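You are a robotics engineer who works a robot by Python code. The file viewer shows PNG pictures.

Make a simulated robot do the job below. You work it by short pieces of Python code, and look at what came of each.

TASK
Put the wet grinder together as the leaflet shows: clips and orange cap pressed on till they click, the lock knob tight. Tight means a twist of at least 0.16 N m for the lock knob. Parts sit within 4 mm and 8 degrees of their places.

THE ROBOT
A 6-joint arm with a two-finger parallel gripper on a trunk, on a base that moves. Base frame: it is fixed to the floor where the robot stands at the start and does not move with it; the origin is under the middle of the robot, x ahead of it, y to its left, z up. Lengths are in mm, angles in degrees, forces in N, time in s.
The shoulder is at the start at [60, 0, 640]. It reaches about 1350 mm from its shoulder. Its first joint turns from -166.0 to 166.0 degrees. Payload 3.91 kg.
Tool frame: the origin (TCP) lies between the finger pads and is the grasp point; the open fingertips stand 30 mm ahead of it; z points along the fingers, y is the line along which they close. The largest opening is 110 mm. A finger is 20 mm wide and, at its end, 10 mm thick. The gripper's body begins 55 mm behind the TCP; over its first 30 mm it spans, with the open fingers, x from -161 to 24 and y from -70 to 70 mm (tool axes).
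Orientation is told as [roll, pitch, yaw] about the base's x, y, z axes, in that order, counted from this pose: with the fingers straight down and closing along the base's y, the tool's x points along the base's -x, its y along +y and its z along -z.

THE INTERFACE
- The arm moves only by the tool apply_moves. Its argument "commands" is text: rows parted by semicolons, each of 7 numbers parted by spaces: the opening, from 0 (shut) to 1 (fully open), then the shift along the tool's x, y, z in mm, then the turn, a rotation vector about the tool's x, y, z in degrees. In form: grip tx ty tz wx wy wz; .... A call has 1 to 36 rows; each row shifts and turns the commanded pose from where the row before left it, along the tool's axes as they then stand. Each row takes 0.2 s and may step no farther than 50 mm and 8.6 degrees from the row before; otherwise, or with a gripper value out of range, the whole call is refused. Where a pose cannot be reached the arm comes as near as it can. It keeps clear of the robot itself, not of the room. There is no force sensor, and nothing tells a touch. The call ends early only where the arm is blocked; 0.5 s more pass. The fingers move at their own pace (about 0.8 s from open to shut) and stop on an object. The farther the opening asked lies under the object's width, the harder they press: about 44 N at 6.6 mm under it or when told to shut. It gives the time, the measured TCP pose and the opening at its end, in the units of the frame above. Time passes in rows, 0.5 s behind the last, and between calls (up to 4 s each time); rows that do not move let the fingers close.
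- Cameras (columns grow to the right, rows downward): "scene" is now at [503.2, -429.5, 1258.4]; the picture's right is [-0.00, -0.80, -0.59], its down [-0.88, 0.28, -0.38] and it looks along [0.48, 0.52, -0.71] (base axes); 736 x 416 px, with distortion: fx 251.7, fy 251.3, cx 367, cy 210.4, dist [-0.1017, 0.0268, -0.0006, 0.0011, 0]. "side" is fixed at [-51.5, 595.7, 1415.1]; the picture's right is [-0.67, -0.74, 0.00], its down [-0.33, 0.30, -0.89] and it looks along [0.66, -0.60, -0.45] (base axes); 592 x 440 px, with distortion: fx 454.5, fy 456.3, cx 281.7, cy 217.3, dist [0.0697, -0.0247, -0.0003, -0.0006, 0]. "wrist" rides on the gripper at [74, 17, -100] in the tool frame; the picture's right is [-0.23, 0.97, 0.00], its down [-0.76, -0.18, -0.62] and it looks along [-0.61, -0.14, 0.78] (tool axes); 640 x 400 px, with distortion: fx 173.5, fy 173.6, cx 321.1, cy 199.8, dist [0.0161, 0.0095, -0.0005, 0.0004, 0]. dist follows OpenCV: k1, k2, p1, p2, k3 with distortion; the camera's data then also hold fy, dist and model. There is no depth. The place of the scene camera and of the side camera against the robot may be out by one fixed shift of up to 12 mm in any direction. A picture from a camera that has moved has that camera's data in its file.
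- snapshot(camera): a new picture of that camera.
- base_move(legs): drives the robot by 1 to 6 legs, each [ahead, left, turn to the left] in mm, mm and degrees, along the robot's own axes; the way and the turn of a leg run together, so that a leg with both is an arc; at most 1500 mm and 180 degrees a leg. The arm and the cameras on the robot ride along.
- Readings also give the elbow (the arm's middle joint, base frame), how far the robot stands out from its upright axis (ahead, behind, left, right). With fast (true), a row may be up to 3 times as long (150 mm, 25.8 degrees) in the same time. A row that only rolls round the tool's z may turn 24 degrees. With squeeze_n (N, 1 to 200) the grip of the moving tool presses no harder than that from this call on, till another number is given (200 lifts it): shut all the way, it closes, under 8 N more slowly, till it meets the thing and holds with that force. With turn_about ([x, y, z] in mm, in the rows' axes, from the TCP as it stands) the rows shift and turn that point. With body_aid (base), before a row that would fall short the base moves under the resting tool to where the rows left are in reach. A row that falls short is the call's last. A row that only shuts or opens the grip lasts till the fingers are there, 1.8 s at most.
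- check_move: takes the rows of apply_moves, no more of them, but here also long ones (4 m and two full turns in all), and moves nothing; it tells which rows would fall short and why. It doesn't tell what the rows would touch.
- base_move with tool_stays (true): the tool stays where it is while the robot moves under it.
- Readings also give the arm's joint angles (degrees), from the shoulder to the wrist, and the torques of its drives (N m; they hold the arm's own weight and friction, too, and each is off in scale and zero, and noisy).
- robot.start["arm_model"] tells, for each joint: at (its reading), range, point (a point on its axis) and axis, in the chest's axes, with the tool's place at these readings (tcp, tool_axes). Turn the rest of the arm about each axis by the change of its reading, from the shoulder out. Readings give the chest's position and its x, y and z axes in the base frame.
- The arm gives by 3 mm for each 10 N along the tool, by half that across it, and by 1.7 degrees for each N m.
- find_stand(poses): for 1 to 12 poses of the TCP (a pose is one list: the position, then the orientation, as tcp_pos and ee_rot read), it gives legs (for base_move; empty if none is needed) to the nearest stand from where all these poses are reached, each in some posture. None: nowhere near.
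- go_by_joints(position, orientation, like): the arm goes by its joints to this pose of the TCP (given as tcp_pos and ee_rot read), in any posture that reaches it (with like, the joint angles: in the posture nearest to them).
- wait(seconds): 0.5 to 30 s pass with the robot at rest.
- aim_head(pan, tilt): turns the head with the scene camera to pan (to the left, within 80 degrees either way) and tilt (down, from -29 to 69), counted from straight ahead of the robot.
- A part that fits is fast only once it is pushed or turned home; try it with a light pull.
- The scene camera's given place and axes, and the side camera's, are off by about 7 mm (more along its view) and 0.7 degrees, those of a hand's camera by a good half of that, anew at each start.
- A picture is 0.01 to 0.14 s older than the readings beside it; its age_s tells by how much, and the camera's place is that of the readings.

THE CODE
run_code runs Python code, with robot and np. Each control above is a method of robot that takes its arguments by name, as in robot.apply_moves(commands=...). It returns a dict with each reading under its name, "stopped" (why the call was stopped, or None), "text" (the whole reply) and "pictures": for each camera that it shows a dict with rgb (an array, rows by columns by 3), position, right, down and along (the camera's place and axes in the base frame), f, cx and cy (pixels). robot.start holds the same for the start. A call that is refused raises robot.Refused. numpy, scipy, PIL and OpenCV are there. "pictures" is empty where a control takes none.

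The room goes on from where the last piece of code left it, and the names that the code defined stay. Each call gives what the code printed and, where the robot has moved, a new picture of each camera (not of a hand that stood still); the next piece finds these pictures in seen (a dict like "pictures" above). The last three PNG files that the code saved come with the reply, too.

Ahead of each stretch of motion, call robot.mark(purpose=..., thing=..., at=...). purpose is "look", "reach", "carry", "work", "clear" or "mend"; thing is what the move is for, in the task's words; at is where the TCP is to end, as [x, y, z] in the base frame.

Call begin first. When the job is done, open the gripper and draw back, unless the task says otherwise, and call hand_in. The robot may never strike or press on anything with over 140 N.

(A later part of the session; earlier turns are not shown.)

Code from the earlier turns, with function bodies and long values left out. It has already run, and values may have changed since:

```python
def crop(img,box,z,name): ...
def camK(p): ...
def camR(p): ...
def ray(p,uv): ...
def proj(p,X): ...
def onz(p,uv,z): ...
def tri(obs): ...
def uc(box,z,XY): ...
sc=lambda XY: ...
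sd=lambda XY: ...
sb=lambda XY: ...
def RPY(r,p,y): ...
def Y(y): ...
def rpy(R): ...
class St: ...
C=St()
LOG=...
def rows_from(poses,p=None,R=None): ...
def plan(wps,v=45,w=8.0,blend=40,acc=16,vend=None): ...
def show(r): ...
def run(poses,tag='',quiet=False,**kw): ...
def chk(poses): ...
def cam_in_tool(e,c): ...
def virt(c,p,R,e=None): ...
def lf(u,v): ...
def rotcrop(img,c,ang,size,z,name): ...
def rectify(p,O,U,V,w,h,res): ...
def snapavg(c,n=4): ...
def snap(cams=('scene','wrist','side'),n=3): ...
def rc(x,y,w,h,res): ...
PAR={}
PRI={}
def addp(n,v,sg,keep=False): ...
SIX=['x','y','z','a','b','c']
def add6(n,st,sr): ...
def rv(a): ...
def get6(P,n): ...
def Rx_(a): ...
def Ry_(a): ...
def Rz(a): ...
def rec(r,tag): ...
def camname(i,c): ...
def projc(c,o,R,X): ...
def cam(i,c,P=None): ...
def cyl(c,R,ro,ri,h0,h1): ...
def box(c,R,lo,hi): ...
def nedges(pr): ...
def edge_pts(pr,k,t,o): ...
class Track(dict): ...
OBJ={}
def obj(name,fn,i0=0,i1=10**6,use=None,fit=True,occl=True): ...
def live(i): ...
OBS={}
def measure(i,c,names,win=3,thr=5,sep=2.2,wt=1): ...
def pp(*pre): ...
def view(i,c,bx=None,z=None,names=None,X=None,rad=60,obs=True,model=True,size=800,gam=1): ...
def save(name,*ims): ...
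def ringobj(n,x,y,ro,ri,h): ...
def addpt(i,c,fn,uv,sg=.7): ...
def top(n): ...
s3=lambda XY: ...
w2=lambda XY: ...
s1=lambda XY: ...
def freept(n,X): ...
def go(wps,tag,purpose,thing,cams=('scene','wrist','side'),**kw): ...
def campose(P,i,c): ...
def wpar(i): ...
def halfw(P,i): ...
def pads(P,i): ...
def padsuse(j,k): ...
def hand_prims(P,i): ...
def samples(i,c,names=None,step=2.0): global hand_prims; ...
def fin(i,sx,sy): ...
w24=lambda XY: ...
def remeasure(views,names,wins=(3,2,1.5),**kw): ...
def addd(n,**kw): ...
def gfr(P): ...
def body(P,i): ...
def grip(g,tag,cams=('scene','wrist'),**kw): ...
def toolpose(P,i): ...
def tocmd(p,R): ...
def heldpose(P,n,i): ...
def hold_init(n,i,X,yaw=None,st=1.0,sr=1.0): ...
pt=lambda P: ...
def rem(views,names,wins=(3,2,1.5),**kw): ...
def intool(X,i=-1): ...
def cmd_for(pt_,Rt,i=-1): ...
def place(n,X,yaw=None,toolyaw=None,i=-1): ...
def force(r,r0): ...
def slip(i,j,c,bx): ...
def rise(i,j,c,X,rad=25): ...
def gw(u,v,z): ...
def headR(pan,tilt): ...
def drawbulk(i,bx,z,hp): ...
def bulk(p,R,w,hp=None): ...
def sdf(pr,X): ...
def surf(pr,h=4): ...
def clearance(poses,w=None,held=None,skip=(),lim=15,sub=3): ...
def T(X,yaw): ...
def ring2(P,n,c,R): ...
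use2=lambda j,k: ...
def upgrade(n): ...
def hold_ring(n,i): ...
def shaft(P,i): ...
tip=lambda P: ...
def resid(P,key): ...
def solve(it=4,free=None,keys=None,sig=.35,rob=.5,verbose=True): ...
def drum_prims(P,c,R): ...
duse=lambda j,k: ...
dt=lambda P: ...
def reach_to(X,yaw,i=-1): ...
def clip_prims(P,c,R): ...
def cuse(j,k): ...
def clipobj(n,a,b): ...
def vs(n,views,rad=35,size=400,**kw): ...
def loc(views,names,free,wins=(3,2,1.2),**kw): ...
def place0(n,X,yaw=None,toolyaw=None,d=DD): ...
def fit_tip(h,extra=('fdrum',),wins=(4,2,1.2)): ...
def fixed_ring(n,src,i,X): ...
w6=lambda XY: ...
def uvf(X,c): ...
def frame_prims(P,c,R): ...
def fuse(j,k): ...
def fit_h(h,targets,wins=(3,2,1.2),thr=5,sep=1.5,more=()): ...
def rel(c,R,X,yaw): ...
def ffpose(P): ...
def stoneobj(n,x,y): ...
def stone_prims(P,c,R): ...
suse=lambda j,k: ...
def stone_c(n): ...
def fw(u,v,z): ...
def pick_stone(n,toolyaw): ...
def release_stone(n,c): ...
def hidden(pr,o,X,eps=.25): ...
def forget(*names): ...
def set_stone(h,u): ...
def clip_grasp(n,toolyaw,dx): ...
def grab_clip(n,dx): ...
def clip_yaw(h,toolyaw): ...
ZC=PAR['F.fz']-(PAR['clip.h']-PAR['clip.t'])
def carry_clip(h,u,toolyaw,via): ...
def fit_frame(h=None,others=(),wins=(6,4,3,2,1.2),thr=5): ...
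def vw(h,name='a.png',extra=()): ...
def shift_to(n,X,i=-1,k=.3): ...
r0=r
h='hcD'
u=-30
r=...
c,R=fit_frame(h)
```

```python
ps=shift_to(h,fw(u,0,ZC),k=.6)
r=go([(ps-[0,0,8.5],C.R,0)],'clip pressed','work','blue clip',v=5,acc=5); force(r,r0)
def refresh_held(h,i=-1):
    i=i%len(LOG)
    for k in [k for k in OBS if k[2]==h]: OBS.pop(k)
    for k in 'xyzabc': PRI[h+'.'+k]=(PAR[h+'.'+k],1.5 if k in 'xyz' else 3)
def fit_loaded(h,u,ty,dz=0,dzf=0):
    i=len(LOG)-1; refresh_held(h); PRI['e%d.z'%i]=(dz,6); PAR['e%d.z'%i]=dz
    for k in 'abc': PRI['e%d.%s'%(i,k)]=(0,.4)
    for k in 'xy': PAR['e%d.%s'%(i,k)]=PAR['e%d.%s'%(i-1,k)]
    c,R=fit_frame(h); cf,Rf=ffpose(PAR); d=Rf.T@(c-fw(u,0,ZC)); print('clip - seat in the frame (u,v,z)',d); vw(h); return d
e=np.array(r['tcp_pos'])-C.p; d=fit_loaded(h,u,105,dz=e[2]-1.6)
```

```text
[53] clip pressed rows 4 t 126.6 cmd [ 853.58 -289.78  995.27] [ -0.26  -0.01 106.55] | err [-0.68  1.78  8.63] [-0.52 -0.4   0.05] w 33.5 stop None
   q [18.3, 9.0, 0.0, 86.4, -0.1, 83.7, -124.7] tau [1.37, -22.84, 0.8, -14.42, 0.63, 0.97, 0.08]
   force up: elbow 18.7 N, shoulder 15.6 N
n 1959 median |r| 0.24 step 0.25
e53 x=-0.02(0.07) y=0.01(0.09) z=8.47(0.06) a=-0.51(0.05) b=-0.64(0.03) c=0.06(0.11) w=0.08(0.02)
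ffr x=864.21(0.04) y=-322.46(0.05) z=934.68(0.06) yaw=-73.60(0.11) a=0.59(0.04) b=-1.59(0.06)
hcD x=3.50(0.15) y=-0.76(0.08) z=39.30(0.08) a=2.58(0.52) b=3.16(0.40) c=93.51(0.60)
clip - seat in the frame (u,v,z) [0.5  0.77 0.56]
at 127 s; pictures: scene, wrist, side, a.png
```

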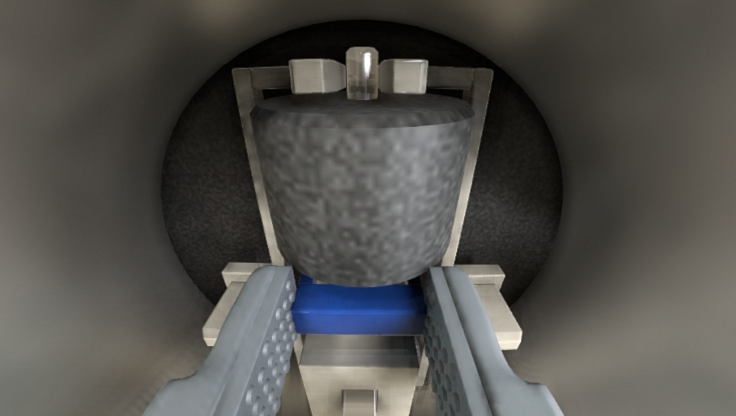

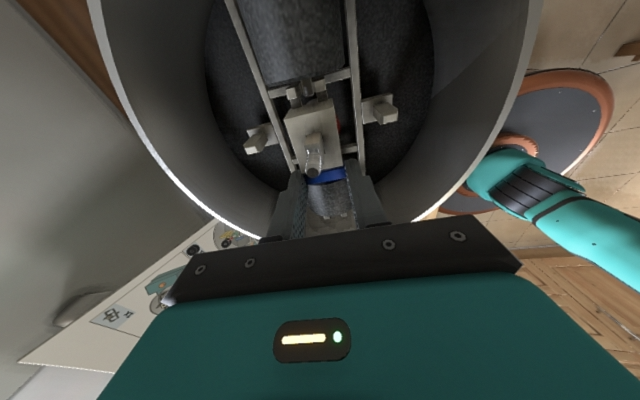

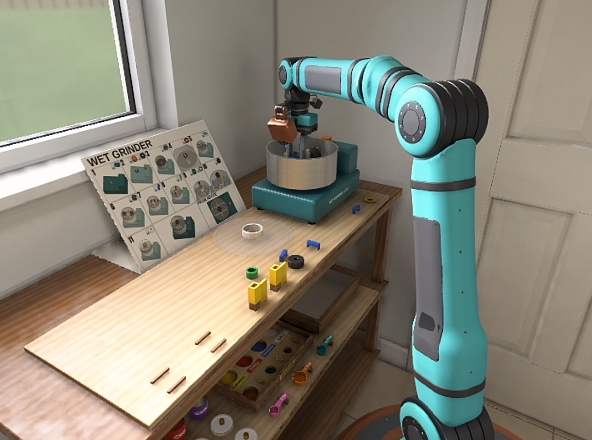

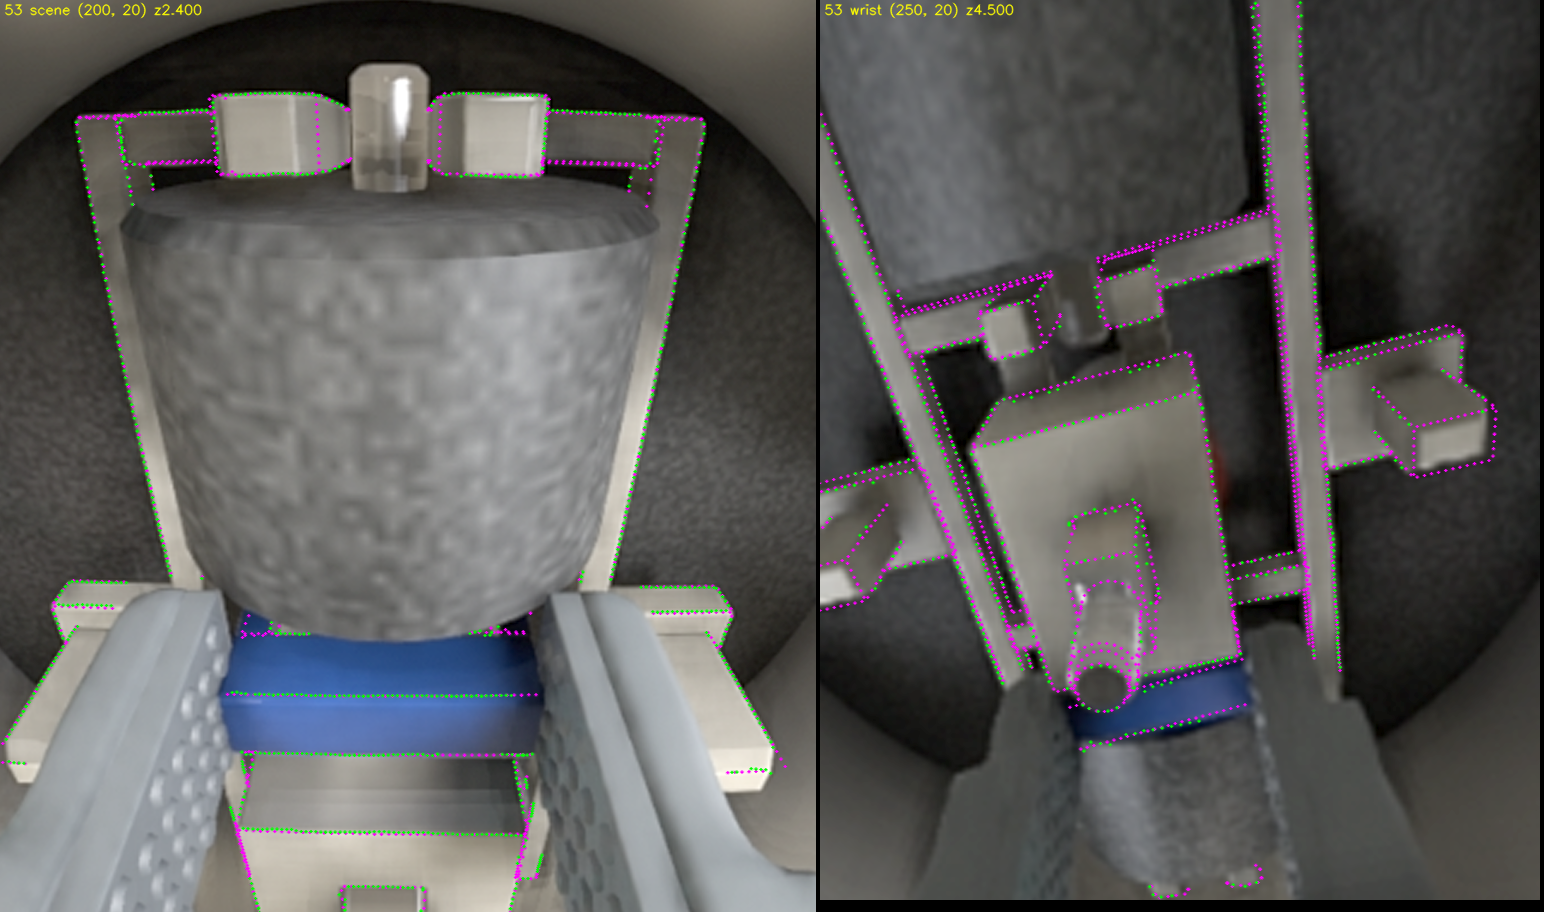

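```python
for k,v in dict(x=2.85,y=0,z=39.26,a=-.13,b=-.15,c=89.7).items(): PAR['hcD.'+k]=v
refresh_held('hcD')
def fit_loaded(h,u,dz=0,bpre=0):
    i=len(LOG)-1; PRI['e%d.z'%i]=(dz,6); PAR['e%d.z'%i]=dz; PAR['ffr.b']=bpre
    for k in 'abc': PRI['e%d.%s'%(i,k)]=(0,.4)
    for k in 'xy': PAR['e%d.%s'%(i,k)]=PAR['e%d.%s'%(i-1,k)]
    fit_frame(None,wins=(8,6,4,3,2,1.2)); c,R=heldpose(PAR,h,i); cf,Rf=ffpose(PAR); d=Rf.T@(c-fw(u,0,ZC)); print('clip - seat in the frame (u,v,z)',d); vw(h); return d
r=go([(ps+[0,0,3],C.R,0)],'clip pull','work','blue clip',v=6,acc=6); force(r,r0)
e=np.array(r['tcp_pos'])-C.p; d=fit_loaded(h,u,dz=e[2]-1.6,bpre=1)
```

```text
[54] clip pull rows 3 t 127.8 cmd [ 853.58 -289.78 1006.77] [ -0.26  -0.01 106.55] | err [1.42 1.68 1.03] [ 0.1  -0.01 -0.15] w 33.5 stop None
   q [18.5, 9.1, 0.0, 86.0, 0.3, 84.6, -124.9] tau [0.91, -35.63, 0.3, -26.01, 0.85, 0.53, 0.12]
   force up: elbow -2.2 N, shoulder -2.9 N
n 1799 median |r| 0.24 step 0.00
e54 x=0.26(0.07) y=-0.01(0.09) z=-0.57(0.06) a=0.09(0.05) b=-0.27(0.03) c=-0.13(0.11) w=0.08(0.02)
ffr x=864.02(0.04) y=-321.82(0.06) z=936.66(0.06) yaw=-73.81(0.11) a=0.51(0.04) b=-0.75(0.06)
clip - seat in the frame (u,v,z) [-0.26  0.    0.6 ]
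at 128 s; pictures: scene, wrist, side, a.png
```

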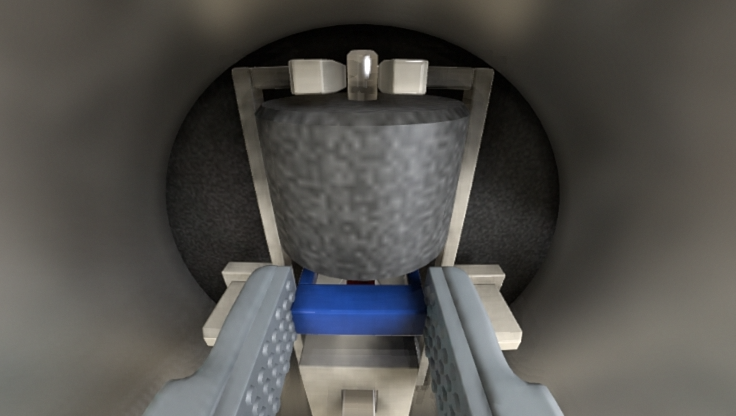

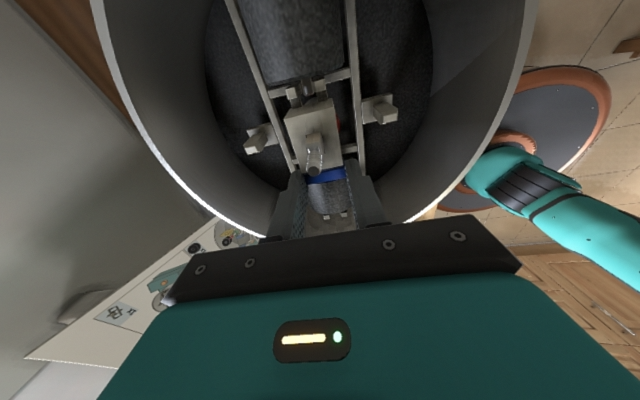

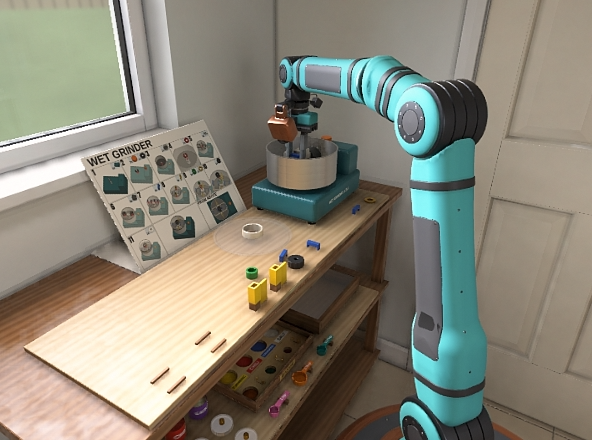

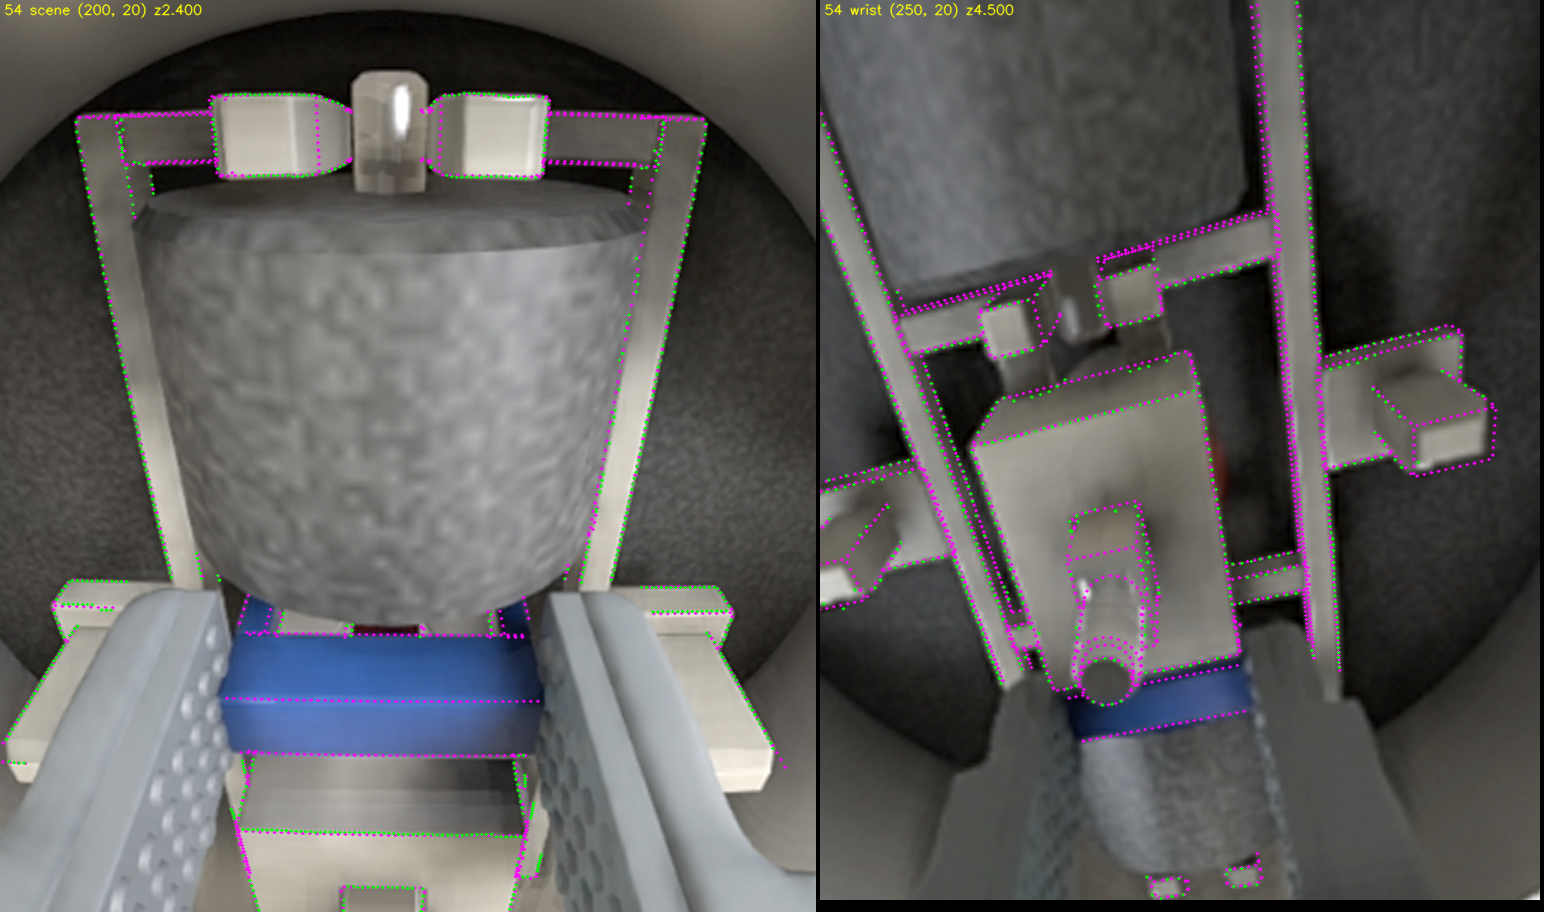

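```python
def release_clip(h,u,ps,opening=42):
    robot.mark(purpose='clear',thing='blue clip',at=[float(x) for x in ps])
    r=run([(ps+[0,0,.3],C.R,0),(ps+[0,0,.3],C.R,opening/110)],'clip released'); snap(); i=len(LOG)-1
    OBJ[h]['i1']=i-1; f='f'+h[1:]; addd(f,u=(u,1),v=(0,1),z=(ZC+.5,1),c=(90,2))
    def fn(P,k):
        c,R=ffpose(P); return clip_prims(P,c+R@np.array([P[f+'.u'],P[f+'.v'],P[f+'.z']]),R@Rz(P[f+'.c']))
    obj(f,fn,i0=i,use=cuse); PAR['ffr.z']=934.7; PAR['ffr.b']*=.5
    fit_frame(None,wins=(8,6,4,3,2,1.2))
def to_clip(n,yw,dx,via,bl):
    g=46/110; gp=clip_grasp(n,yw,dx)
    wps=via+[(*T(gp+[0,0,70],yw),g),(*tocmd(gp-[.3,0,0],Y(yw)),g,18)]
    res=clearance(plan(wps,blend=bl,w=8.4)); assert all(v[0]>2 for k,v in res.items())
    r=go(wps,'at '+n,'reach','blue clip',blend=bl,w=8.4,cams=('scene','wrist')); i=len(LOG)-1
    V=[(i,'scene'),(i,'wrist')]
    for win in(8,5,3,2,1.2):
        for a,c in V: measure(a,c,[n,'pads'],win,sep=1.5)
        solve(3,free=lambda x:x.split('.')[0] in ['e%d'%i],keys=[k for k in OBS if k[0]==i],rob=max(.5,win/3),verbose=win<1.5)
    pp('e%d'%i); print(intool([PAR[n+'.x'],PAR[n+'.y'],PAR['board.z']]))
    save('a.png',view(i,'scene',(240,160,480,380),z=3.2,names=[n,'pads']),view(i,'wrist',(280,130,370,215),z=8,names=[n,'pads']))
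release_clip('hcD',-30,ps)
save('c.png',view(-1,'scene',(200,20,540,400),z=2.4,names=['fcD','ffr'],gam=.7))
yw=PAR['cB.yaw']+90
to_clip('cB',yw,-3.2,[(C.p+[0,0,70],C.R,42/110),(*T([670,-172,1030],yw),46/110)],[30,70,35])
```

```text
[55] clip released rows 2 t 128.4 cmd [ 853.58 -289.78 1004.07] [ -0.26  -0.01 106.55] | err [1.92 1.58 2.23] [ 0.19  0.01 -0.15] w 41.8 stop None
   q [18.5, 9.1, 0.0, 86.1, 0.4, 84.5, -124.9] tau [0.43, -33.78, 0.51, -25.18, 0.48, 0.3, 0.05]
n 1904 median |r| 0.25 step 0.00
e55 x=0.07(0.06) y=-0.14(0.09) z=0.77(0.06) a=0.16(0.05) b=-0.23(0.03) c=-0.07(0.09) w=-0.03(0.02)
ffr x=864.03(0.04) y=-321.90(0.06) z=934.69(0.06) yaw=-73.62(0.09) a=0.52(0.04) b=-0.71(0.06)
clearance (15 rows): finger-fcD 3.6@0; finger-fs2 4.9@0; finger-cB 5.6@14; finger-ffr 5.9@0; finger-board 9.5@14
[56] at cB rows 15 t 132.6 cmd [ 649.78 -161.46  850.26] [ -0.17   0.09 105.14] | err [0.02 0.96 1.44] [-0.03  0.07  0.06] w 45.9 stop None
   q [11.2, -10.4, 0.0, 123.5, 0.1, 66.7, -116.3] tau [1.7, -13.91, 0.16, -24.57, 0.56, 0.38, -0.01]
n 438 median |r| 0.22 step 0.00
e56 x=0.04(0.05) y=0.09(0.06) z=0.53(0.04) a=0.00(0.09) b=-0.06(0.08) c=0.01(0.08) w=-0.08(0.02)
[-3.05 -0.19 40.23]
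at 133 s; pictures: scene, wrist, side, c.png, a.png
```

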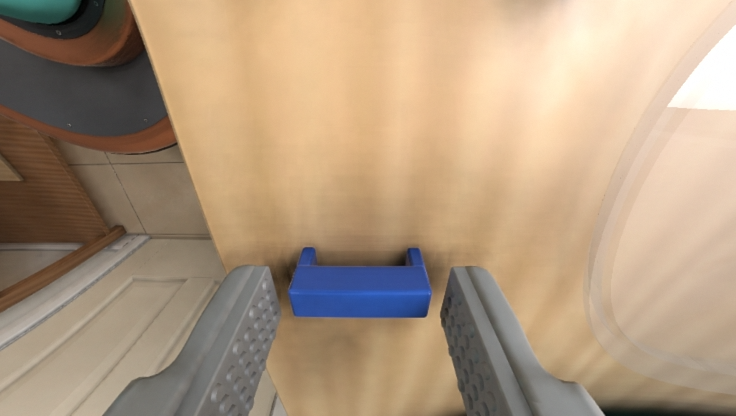

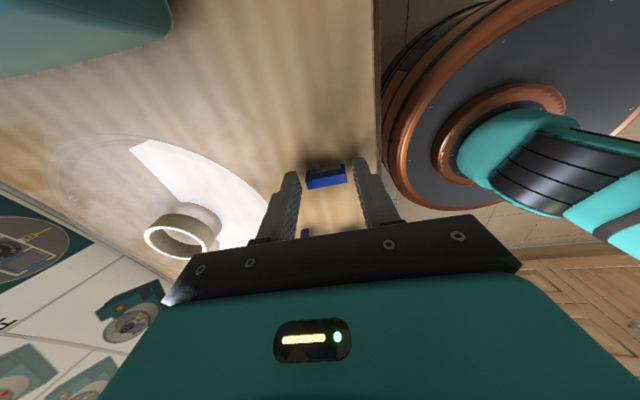

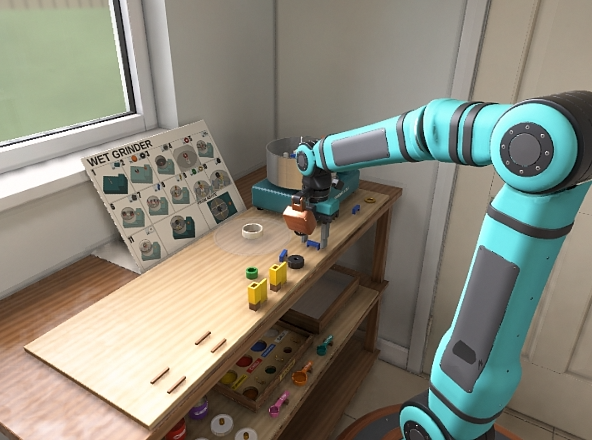

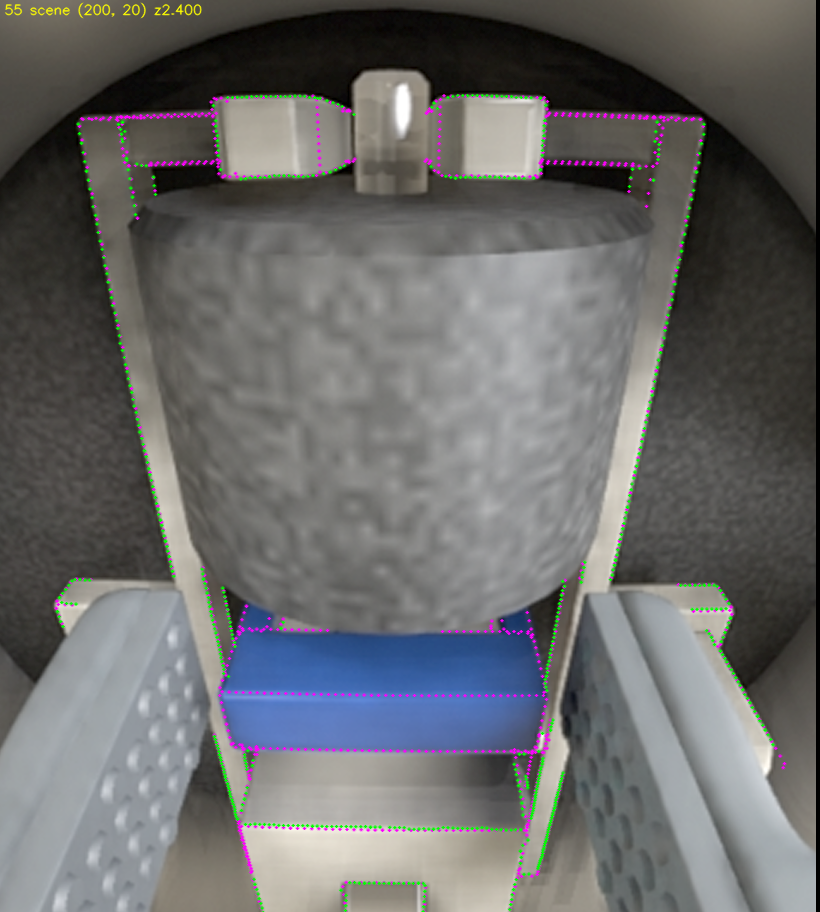

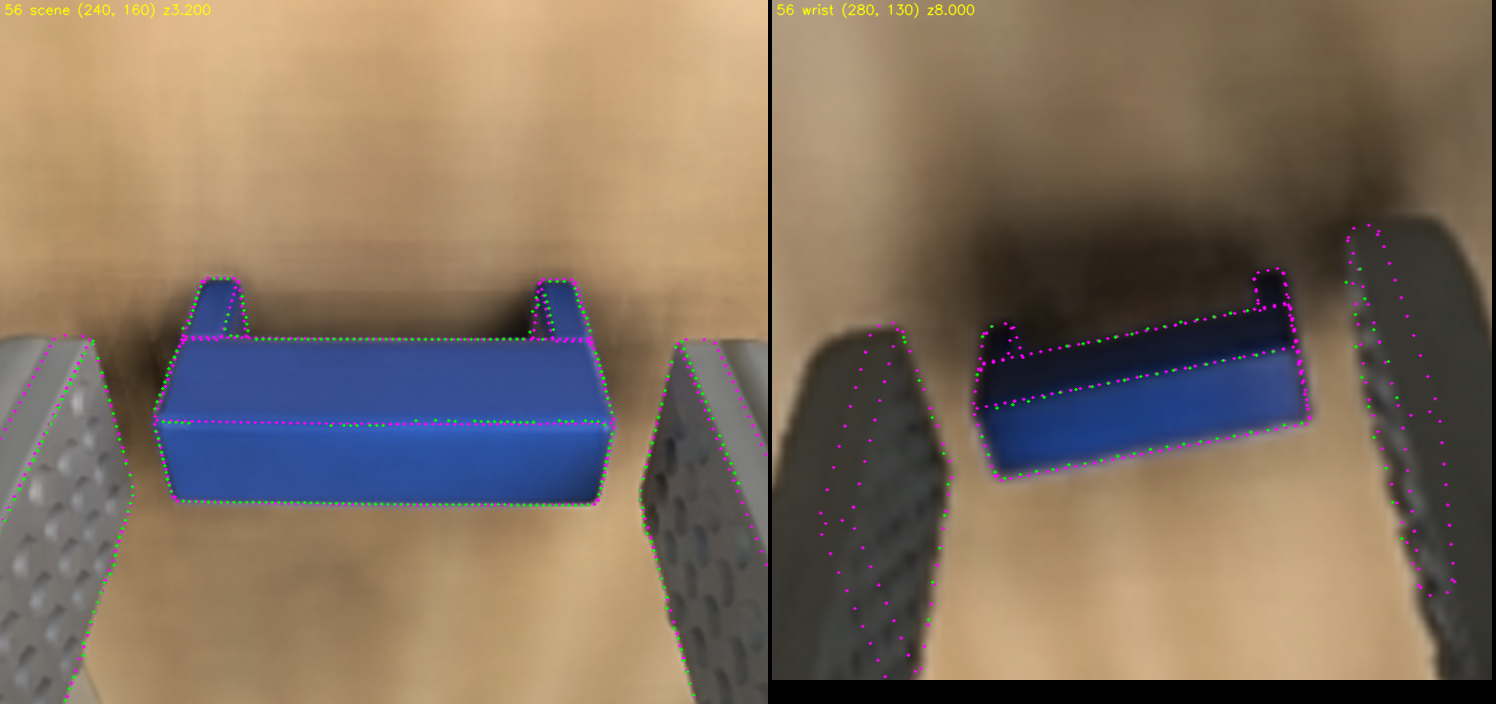

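```python
def grab_clip(n,dx,dz=39.9):
    t=intool([PAR[n+'.x'],PAR[n+'.y'],PAR['board.z']]); d=t-[dx,0,dz]; d[:2]=np.where(np.abs(d[:2])>.9,d[:2],0); d[2]=d[2] if abs(d[2])>.4 else 0
    P=([(C.p+C.R@d,C.R,C.g-3.5/110)] if np.abs(d).max()>0 else [])+[(C.p+C.R@d,C.R,0)]
    r=run(P,n+' gripped'); snap(('scene','wrist')); i=len(LOG)-1; assert 30<r['gripper_width']<36
    for k in SIX: PAR['e%d.%s'%(i,k)]=PAR['e%d.%s'%(i-1,k)]
    h='h'+n; OBJ[n]['i1']=i-1; hold_init(h,i,[PAR[n+'.x'],PAR[n+'.y'],PAR['board.z']],yaw=PAR[n+'.yaw'],sr=2); obj(h,lambda P,k:clip_prims(P,*heldpose(P,h,k)),i0=i,use=cuse)
    loc([(i,'scene'),(i,'wrist')],[h,'pads'],[h,'e%d'%i],wins=(6,4,2,1.2),sep=1.5); pp(h)
    save('b.png',view(i,'scene',(240,160,480,380),z=3,names=[h,'pads']),view(i,'wrist',(280,130,370,215),z=7.5,names=[h,'pads']))
def carry_clip(h,u,toolyaw,via,ztop=1030):
    y=clip_yaw(h,toolyaw); tg=fw(u,0,ZC)
    wps=via+[(*place0(h,[tg[0],tg[1],ztop],yaw=y),0),(*place0(h,tg+[0,0,14],yaw=y),0,20)]
    bl=[70]*len(via)+[22]; res=clearance(plan(wps,blend=bl,w=8.4),w=34,held=h); assert all(v[0]>2 for k,v in res.items() if k[1]!='board')
    r=go(wps,'clip over fork','carry','blue clip',blend=bl,w=8.4)
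    c,R=fit_frame(h); rel(c,R,fw(u,0,ZC),clip_yaw(h,toolyaw)); vw(h); return r
grab_clip('cB',-3.2,42.2)
r=carry_clip('hcB',-86,105,[(C.p+[0,0,150],C.R,0),(*T([745,-195,1072],106),0)])
```

```text
[57] cB gripped rows 2 t 133.5 cmd [ 649.78 -161.45  852.24] [ -0.17   0.09 105.14] | err [-0.08  2.15  1.76] [0.04 0.19 0.06] w 33.6 stop None
   q [11.2, -10.3, 0.0, 123.3, 0.1, 67.0, -116.3] tau [1.94, -13.82, 1.06, -23.8, 0.45, 0.22, -0.02]
n 344 median |r| 0.20 step 0.01
hcB x=-3.12(0.07) y=0.09(0.04) z=40.67(0.05) a=-0.28(0.28) b=1.13(0.34) c=-90.19(0.27)
clearance (13 rows): held-fs2 3.6@12; held-board 3.7@0; finger-fdrum 5.8@12; held-ffr 5.9@12; held-fdrum 10.1@12; finger-fs2 12.5@12; finger-board 14.5@0
[58] clip over fork rows 13 t 136.6 cmd [ 839.85 -242.82 1018.21] [ -0.45  -1.04 106.58] | err [-0.15  2.82  1.59] [-0.02 -0.06 -0.18] w 33.6 stop None
   q [15.2, 6.7, 0.0, 87.8, 1.0, 85.5, -121.6] tau [0.64, -33.53, 0.37, -25.27, 0.42, 0.25, 0.14]
n 2276 median |r| 0.28 step 0.02
e58 x=0.89(0.13) y=0.01(0.05) z=-0.08(0.04) a=-0.23(0.03) b=-0.13(0.03) c=-0.08(0.09) w=0.05(0.02)
ffr x=864.10(0.04) y=-321.94(0.06) z=934.74(0.06) yaw=-73.55(0.09) a=0.35(0.05) b=-0.77(0.06)
hcB x=-3.03(0.06) y=0.10(0.03) z=40.64(0.04) a=-0.28(0.23) b=1.84(0.25) c=-90.05(0.23)
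held - target (u,v,z) [ 0.69 -0.43 13.97] tilt [-0.06  0.97] yaw -0.01
at 137 s; pictures: scene, wrist, side, b.png, a.png
```

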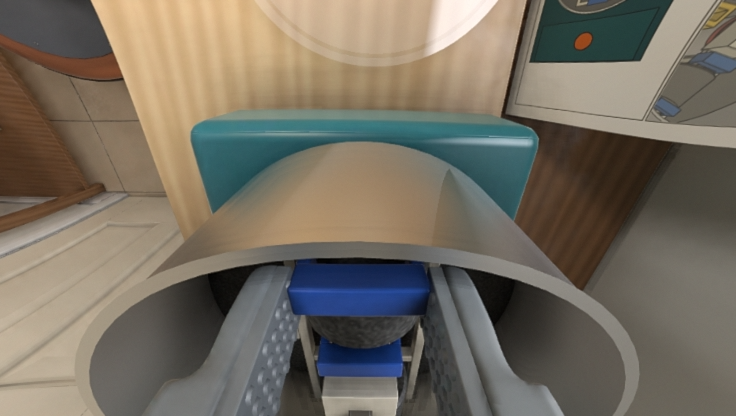

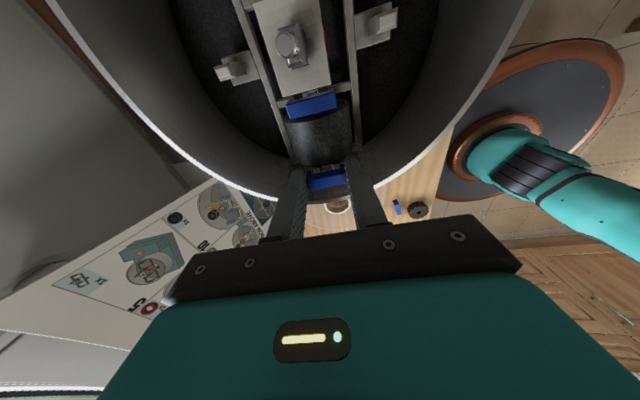

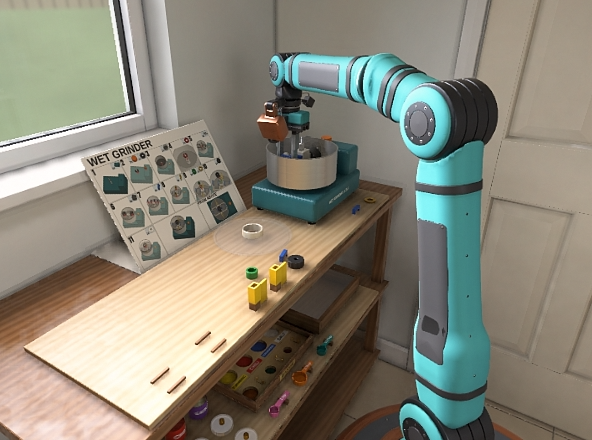

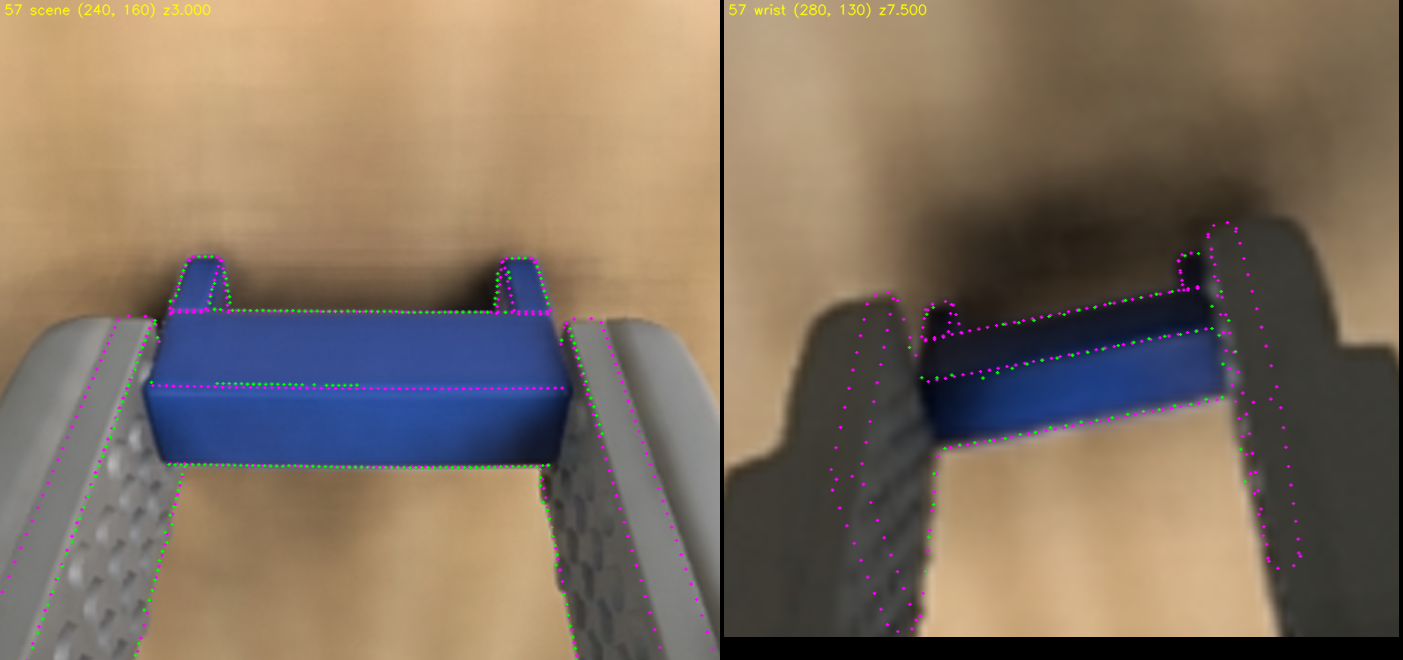

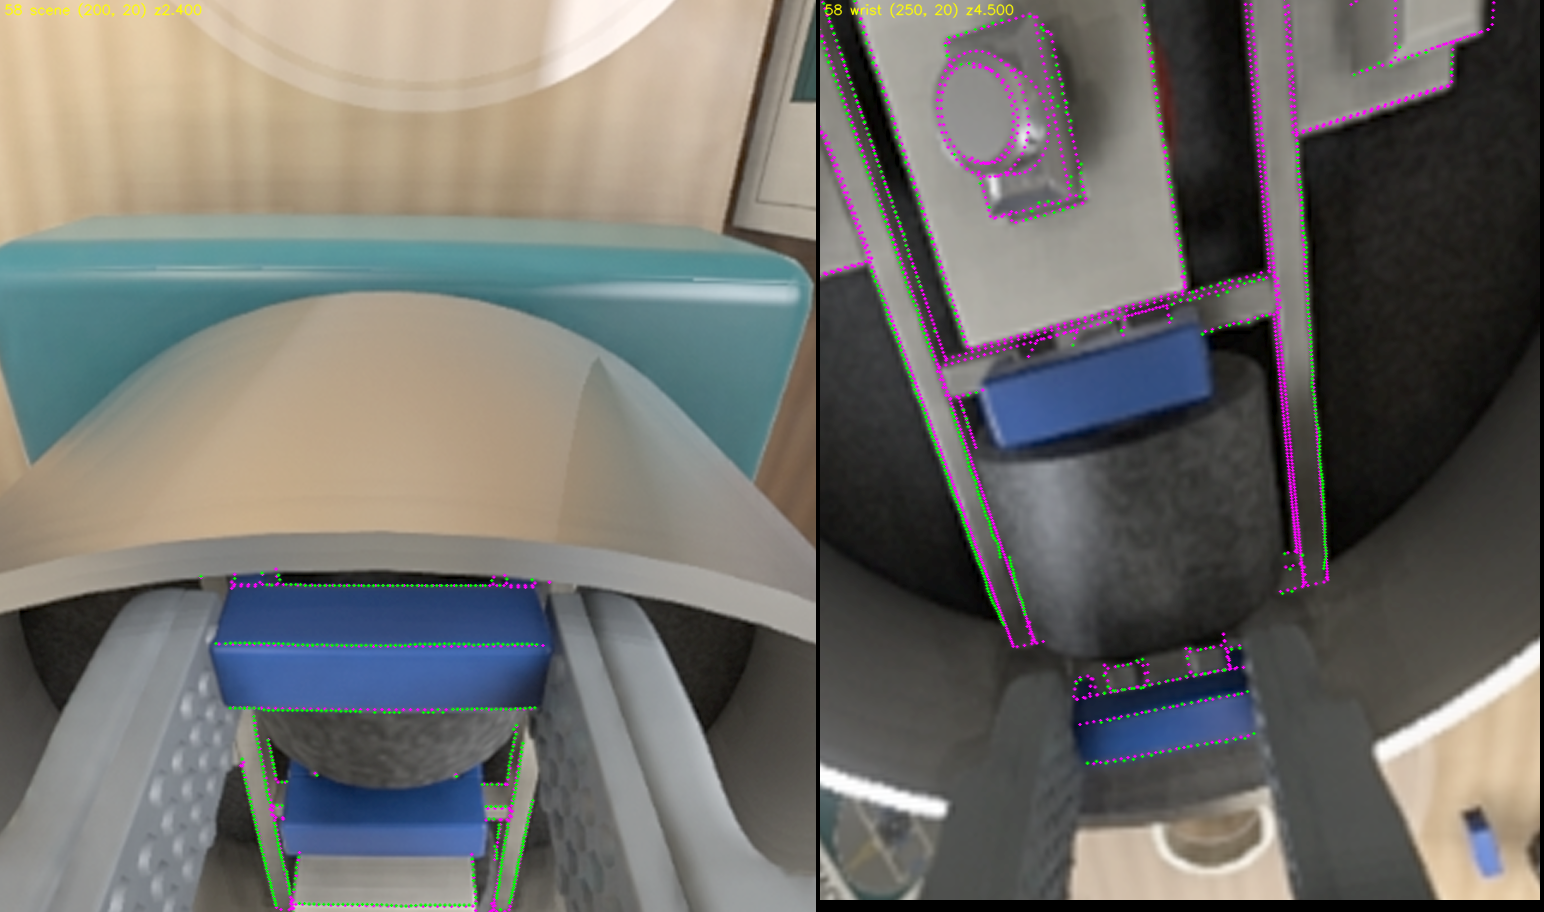

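```python
def press_clip(h,u,over,r0):
    ps=shift_to(h,fw(u,0,ZC+.5),k=.4)
    r=go([(ps+[0,0,9.5],C.R,0,4),(ps+[0,0,2.5],C.R,0,5)],'clip on fork','carry','blue clip',v=6,acc=5,blend=1.5); force(r,r0)
    i=len(LOG)-1; fit_frame(None); c,R=heldpose(PAR,h,i); d=ffpose(PAR)[1].T@(c-fw(u,0,ZC)); print('clip - seat',d); vw(h,'b.png')
    assert abs(d[0])<1.3 and abs(d[1])<1.1 and d[2]<4
    ps=shift_to(h,fw(u,0,ZC+.5),k=.7)
    r=go([(ps-[0,0,over],C.R,0)],'clip pressed','work','blue clip',v=5,acc=5); force(r,r0)
    e=np.array(r['tcp_pos'])-C.p; fit_loaded(h,u,dz=e[2]-1.6,bpre=np.sign(u)*1.7); return ps
h='hcB';u=-86;r0=r
ps=press_clip(h,u,10.5,r0)
```

```text
[59] clip on fork rows 4 t 137.7 cmd [ 839.64 -242.6  1007.19] [ -0.45  -1.04 106.58] | err [1.36 1.   0.71] [-0.02 -0.06 -0.18] w 33.6 stop None
   q [15.2, 6.6, 0.0, 88.9, 1.0, 84.4, -121.7] tau [0.92, -31.85, 0.45, -25.4, 0.62, 0.26, 0.08]
   force up: elbow -0.2 N, shoulder 2.5 N
n 1634 median |r| 0.27 step 0.01
e59 x=0.86(0.13) y=-0.60(0.04) z=0.12(0.03) a=-0.22(0.03) b=-0.17(0.03) c=-0.10(0.09) w=0.04(0.02)
ffr x=864.09(0.05) y=-321.85(0.06) z=935.08(0.09) yaw=-73.69(0.09) a=0.30(0.05) b=-0.46(0.08)
clip - seat [0.67 0.1  2.35]
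[60] clip pressed rows 4 t 138.7 cmd [ 839.63 -242.18  994.87] [ -0.45  -1.04 106.58] | err [1.27 1.18 8.83] [-0.71 -0.57 -0.08] w 33.6 stop None
   q [15.1, 6.5, 0.0, 89.6, 0.6, 83.2, -121.5] tau [-0.58, -20.79, 0.0, -12.99, 1.12, 1.27, -0.01]
   force up: elbow 22.2 N, shoulder 19.1 N
n 1602 median |r| 0.27 step 0.03
e60 x=0.96(0.15) y=-1.43(0.05) z=8.17(0.03) a=-0.59(0.03) b=-0.55(0.03) c=-0.15(0.11) w=0.07(0.02)
ffr x=864.64(0.05) y=-323.44(0.06) z=935.47(0.09) yaw=-73.87(0.11) a=0.39(0.05) b=-1.93(0.08)
clip - seat in the frame (u,v,z) [ 0.41 -0.11 -0.12]
at 139 s; pictures: scene, wrist, side, b.png, a.png
```

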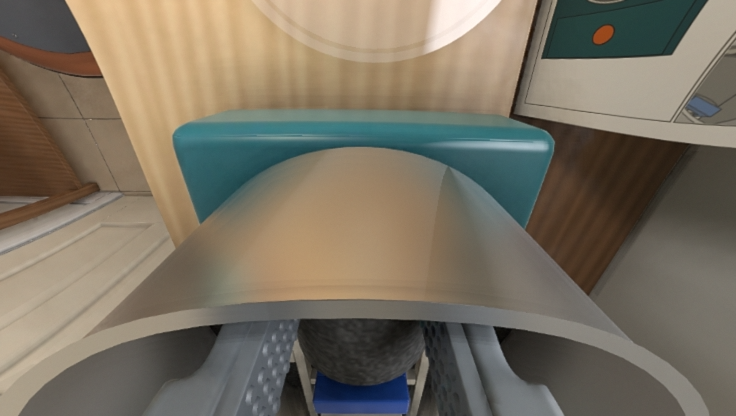

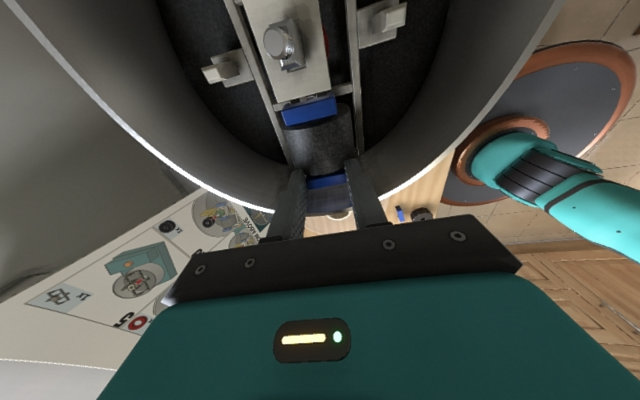

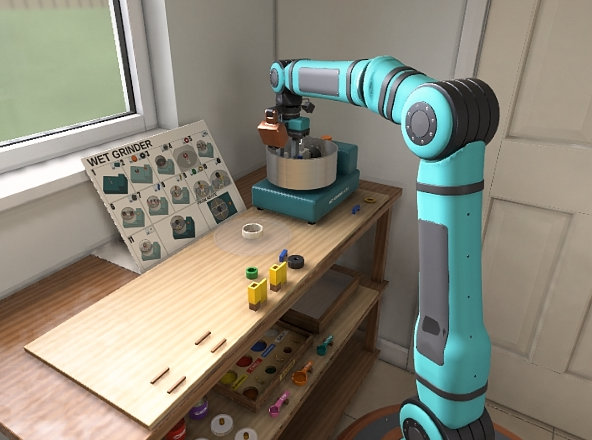

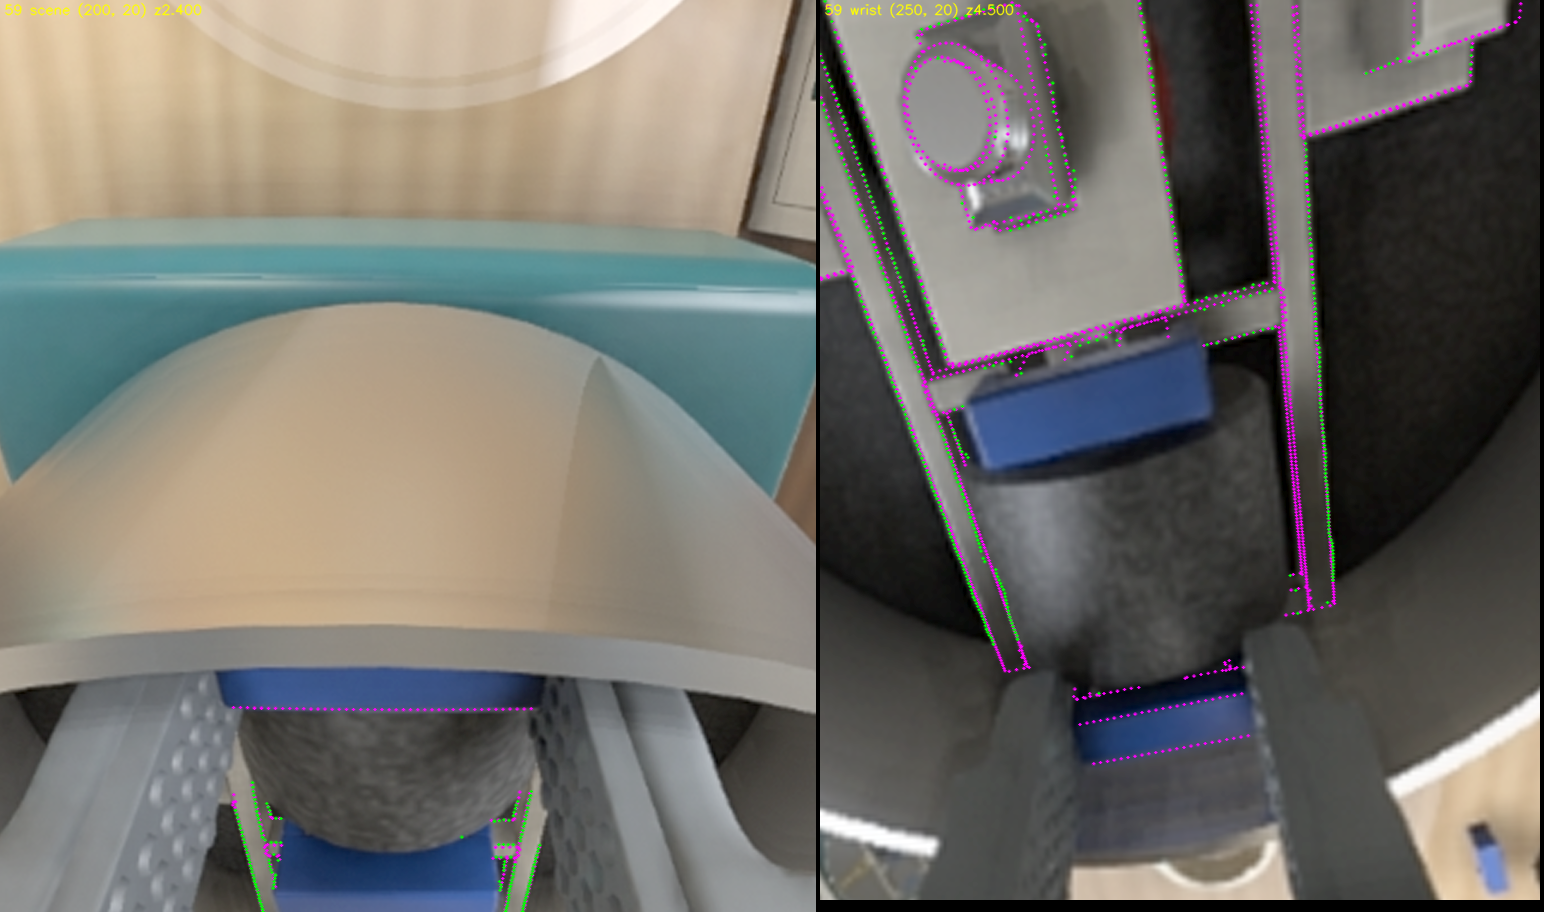

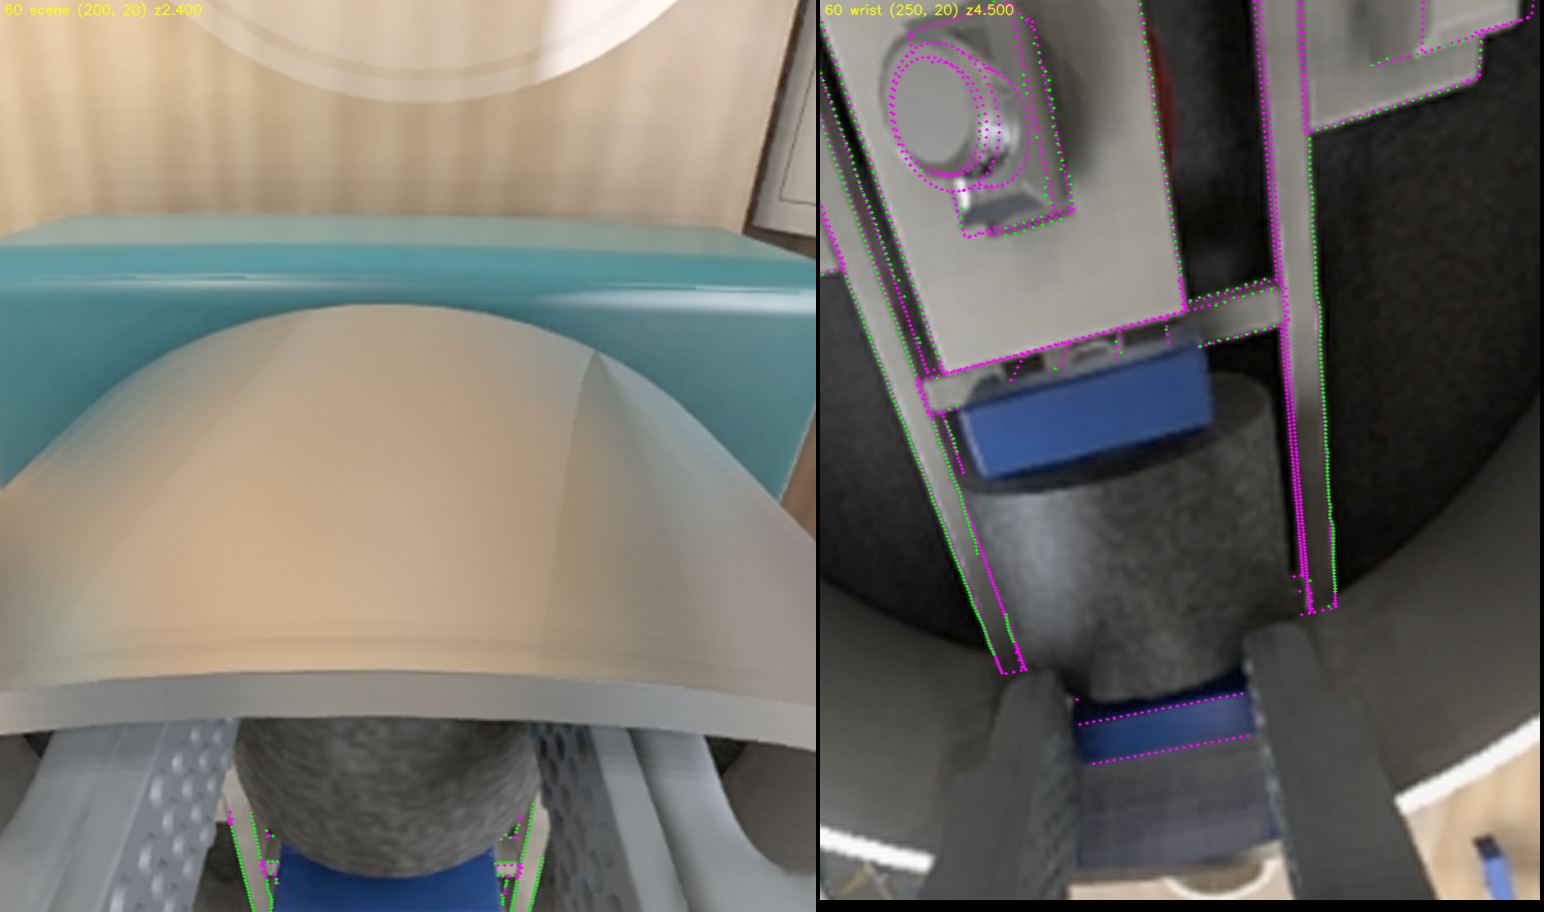

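```python
def pull_clip(h,u,ps,r0,up=3):
    r=go([(ps+[0,0,up],C.R,0)],'clip pull','work','blue clip',v=6,acc=6); force(r,r0)
    e=np.array(r['tcp_pos'])-C.p; PAR['ffr.z']+=1; return fit_loaded(h,u,dz=e[2]-1.6,bpre=np.sign(u)*.3)
d=pull_clip(h,u,ps,r0)
```

```text
[61] clip pull rows 4 t 139.7 cmd [ 839.63 -242.18 1008.37] [ -0.45  -1.04 106.58] | err [ 0.97  1.98 -0.37] [-0.15  0.01 -0.08] w 33.6 stop None
   q [15.2, 6.6, 0.0, 89.0, 1.0, 84.4, -121.7] tau [0.43, -31.91, 0.86, -26.12, 0.68, 0.49, 0.06]
   force up: elbow -1.5 N, shoulder 2.4 N
n 1601 median |r| 0.29 step 0.01
e61 x=0.48(0.16) y=-0.51(0.05) z=-0.97(0.03) a=-0.38(0.04) b=-0.18(0.03) c=-0.12(0.11) w=0.03(0.02)
ffr x=863.83(0.05) y=-321.04(0.06) z=935.33(0.09) yaw=-73.63(0.11) a=0.28(0.05) b=0.60(0.07)
clip - seat in the frame (u,v,z) [ 0.45 -0.06  0.59]
at 140 s; pictures: scene, wrist, side, a.png
```

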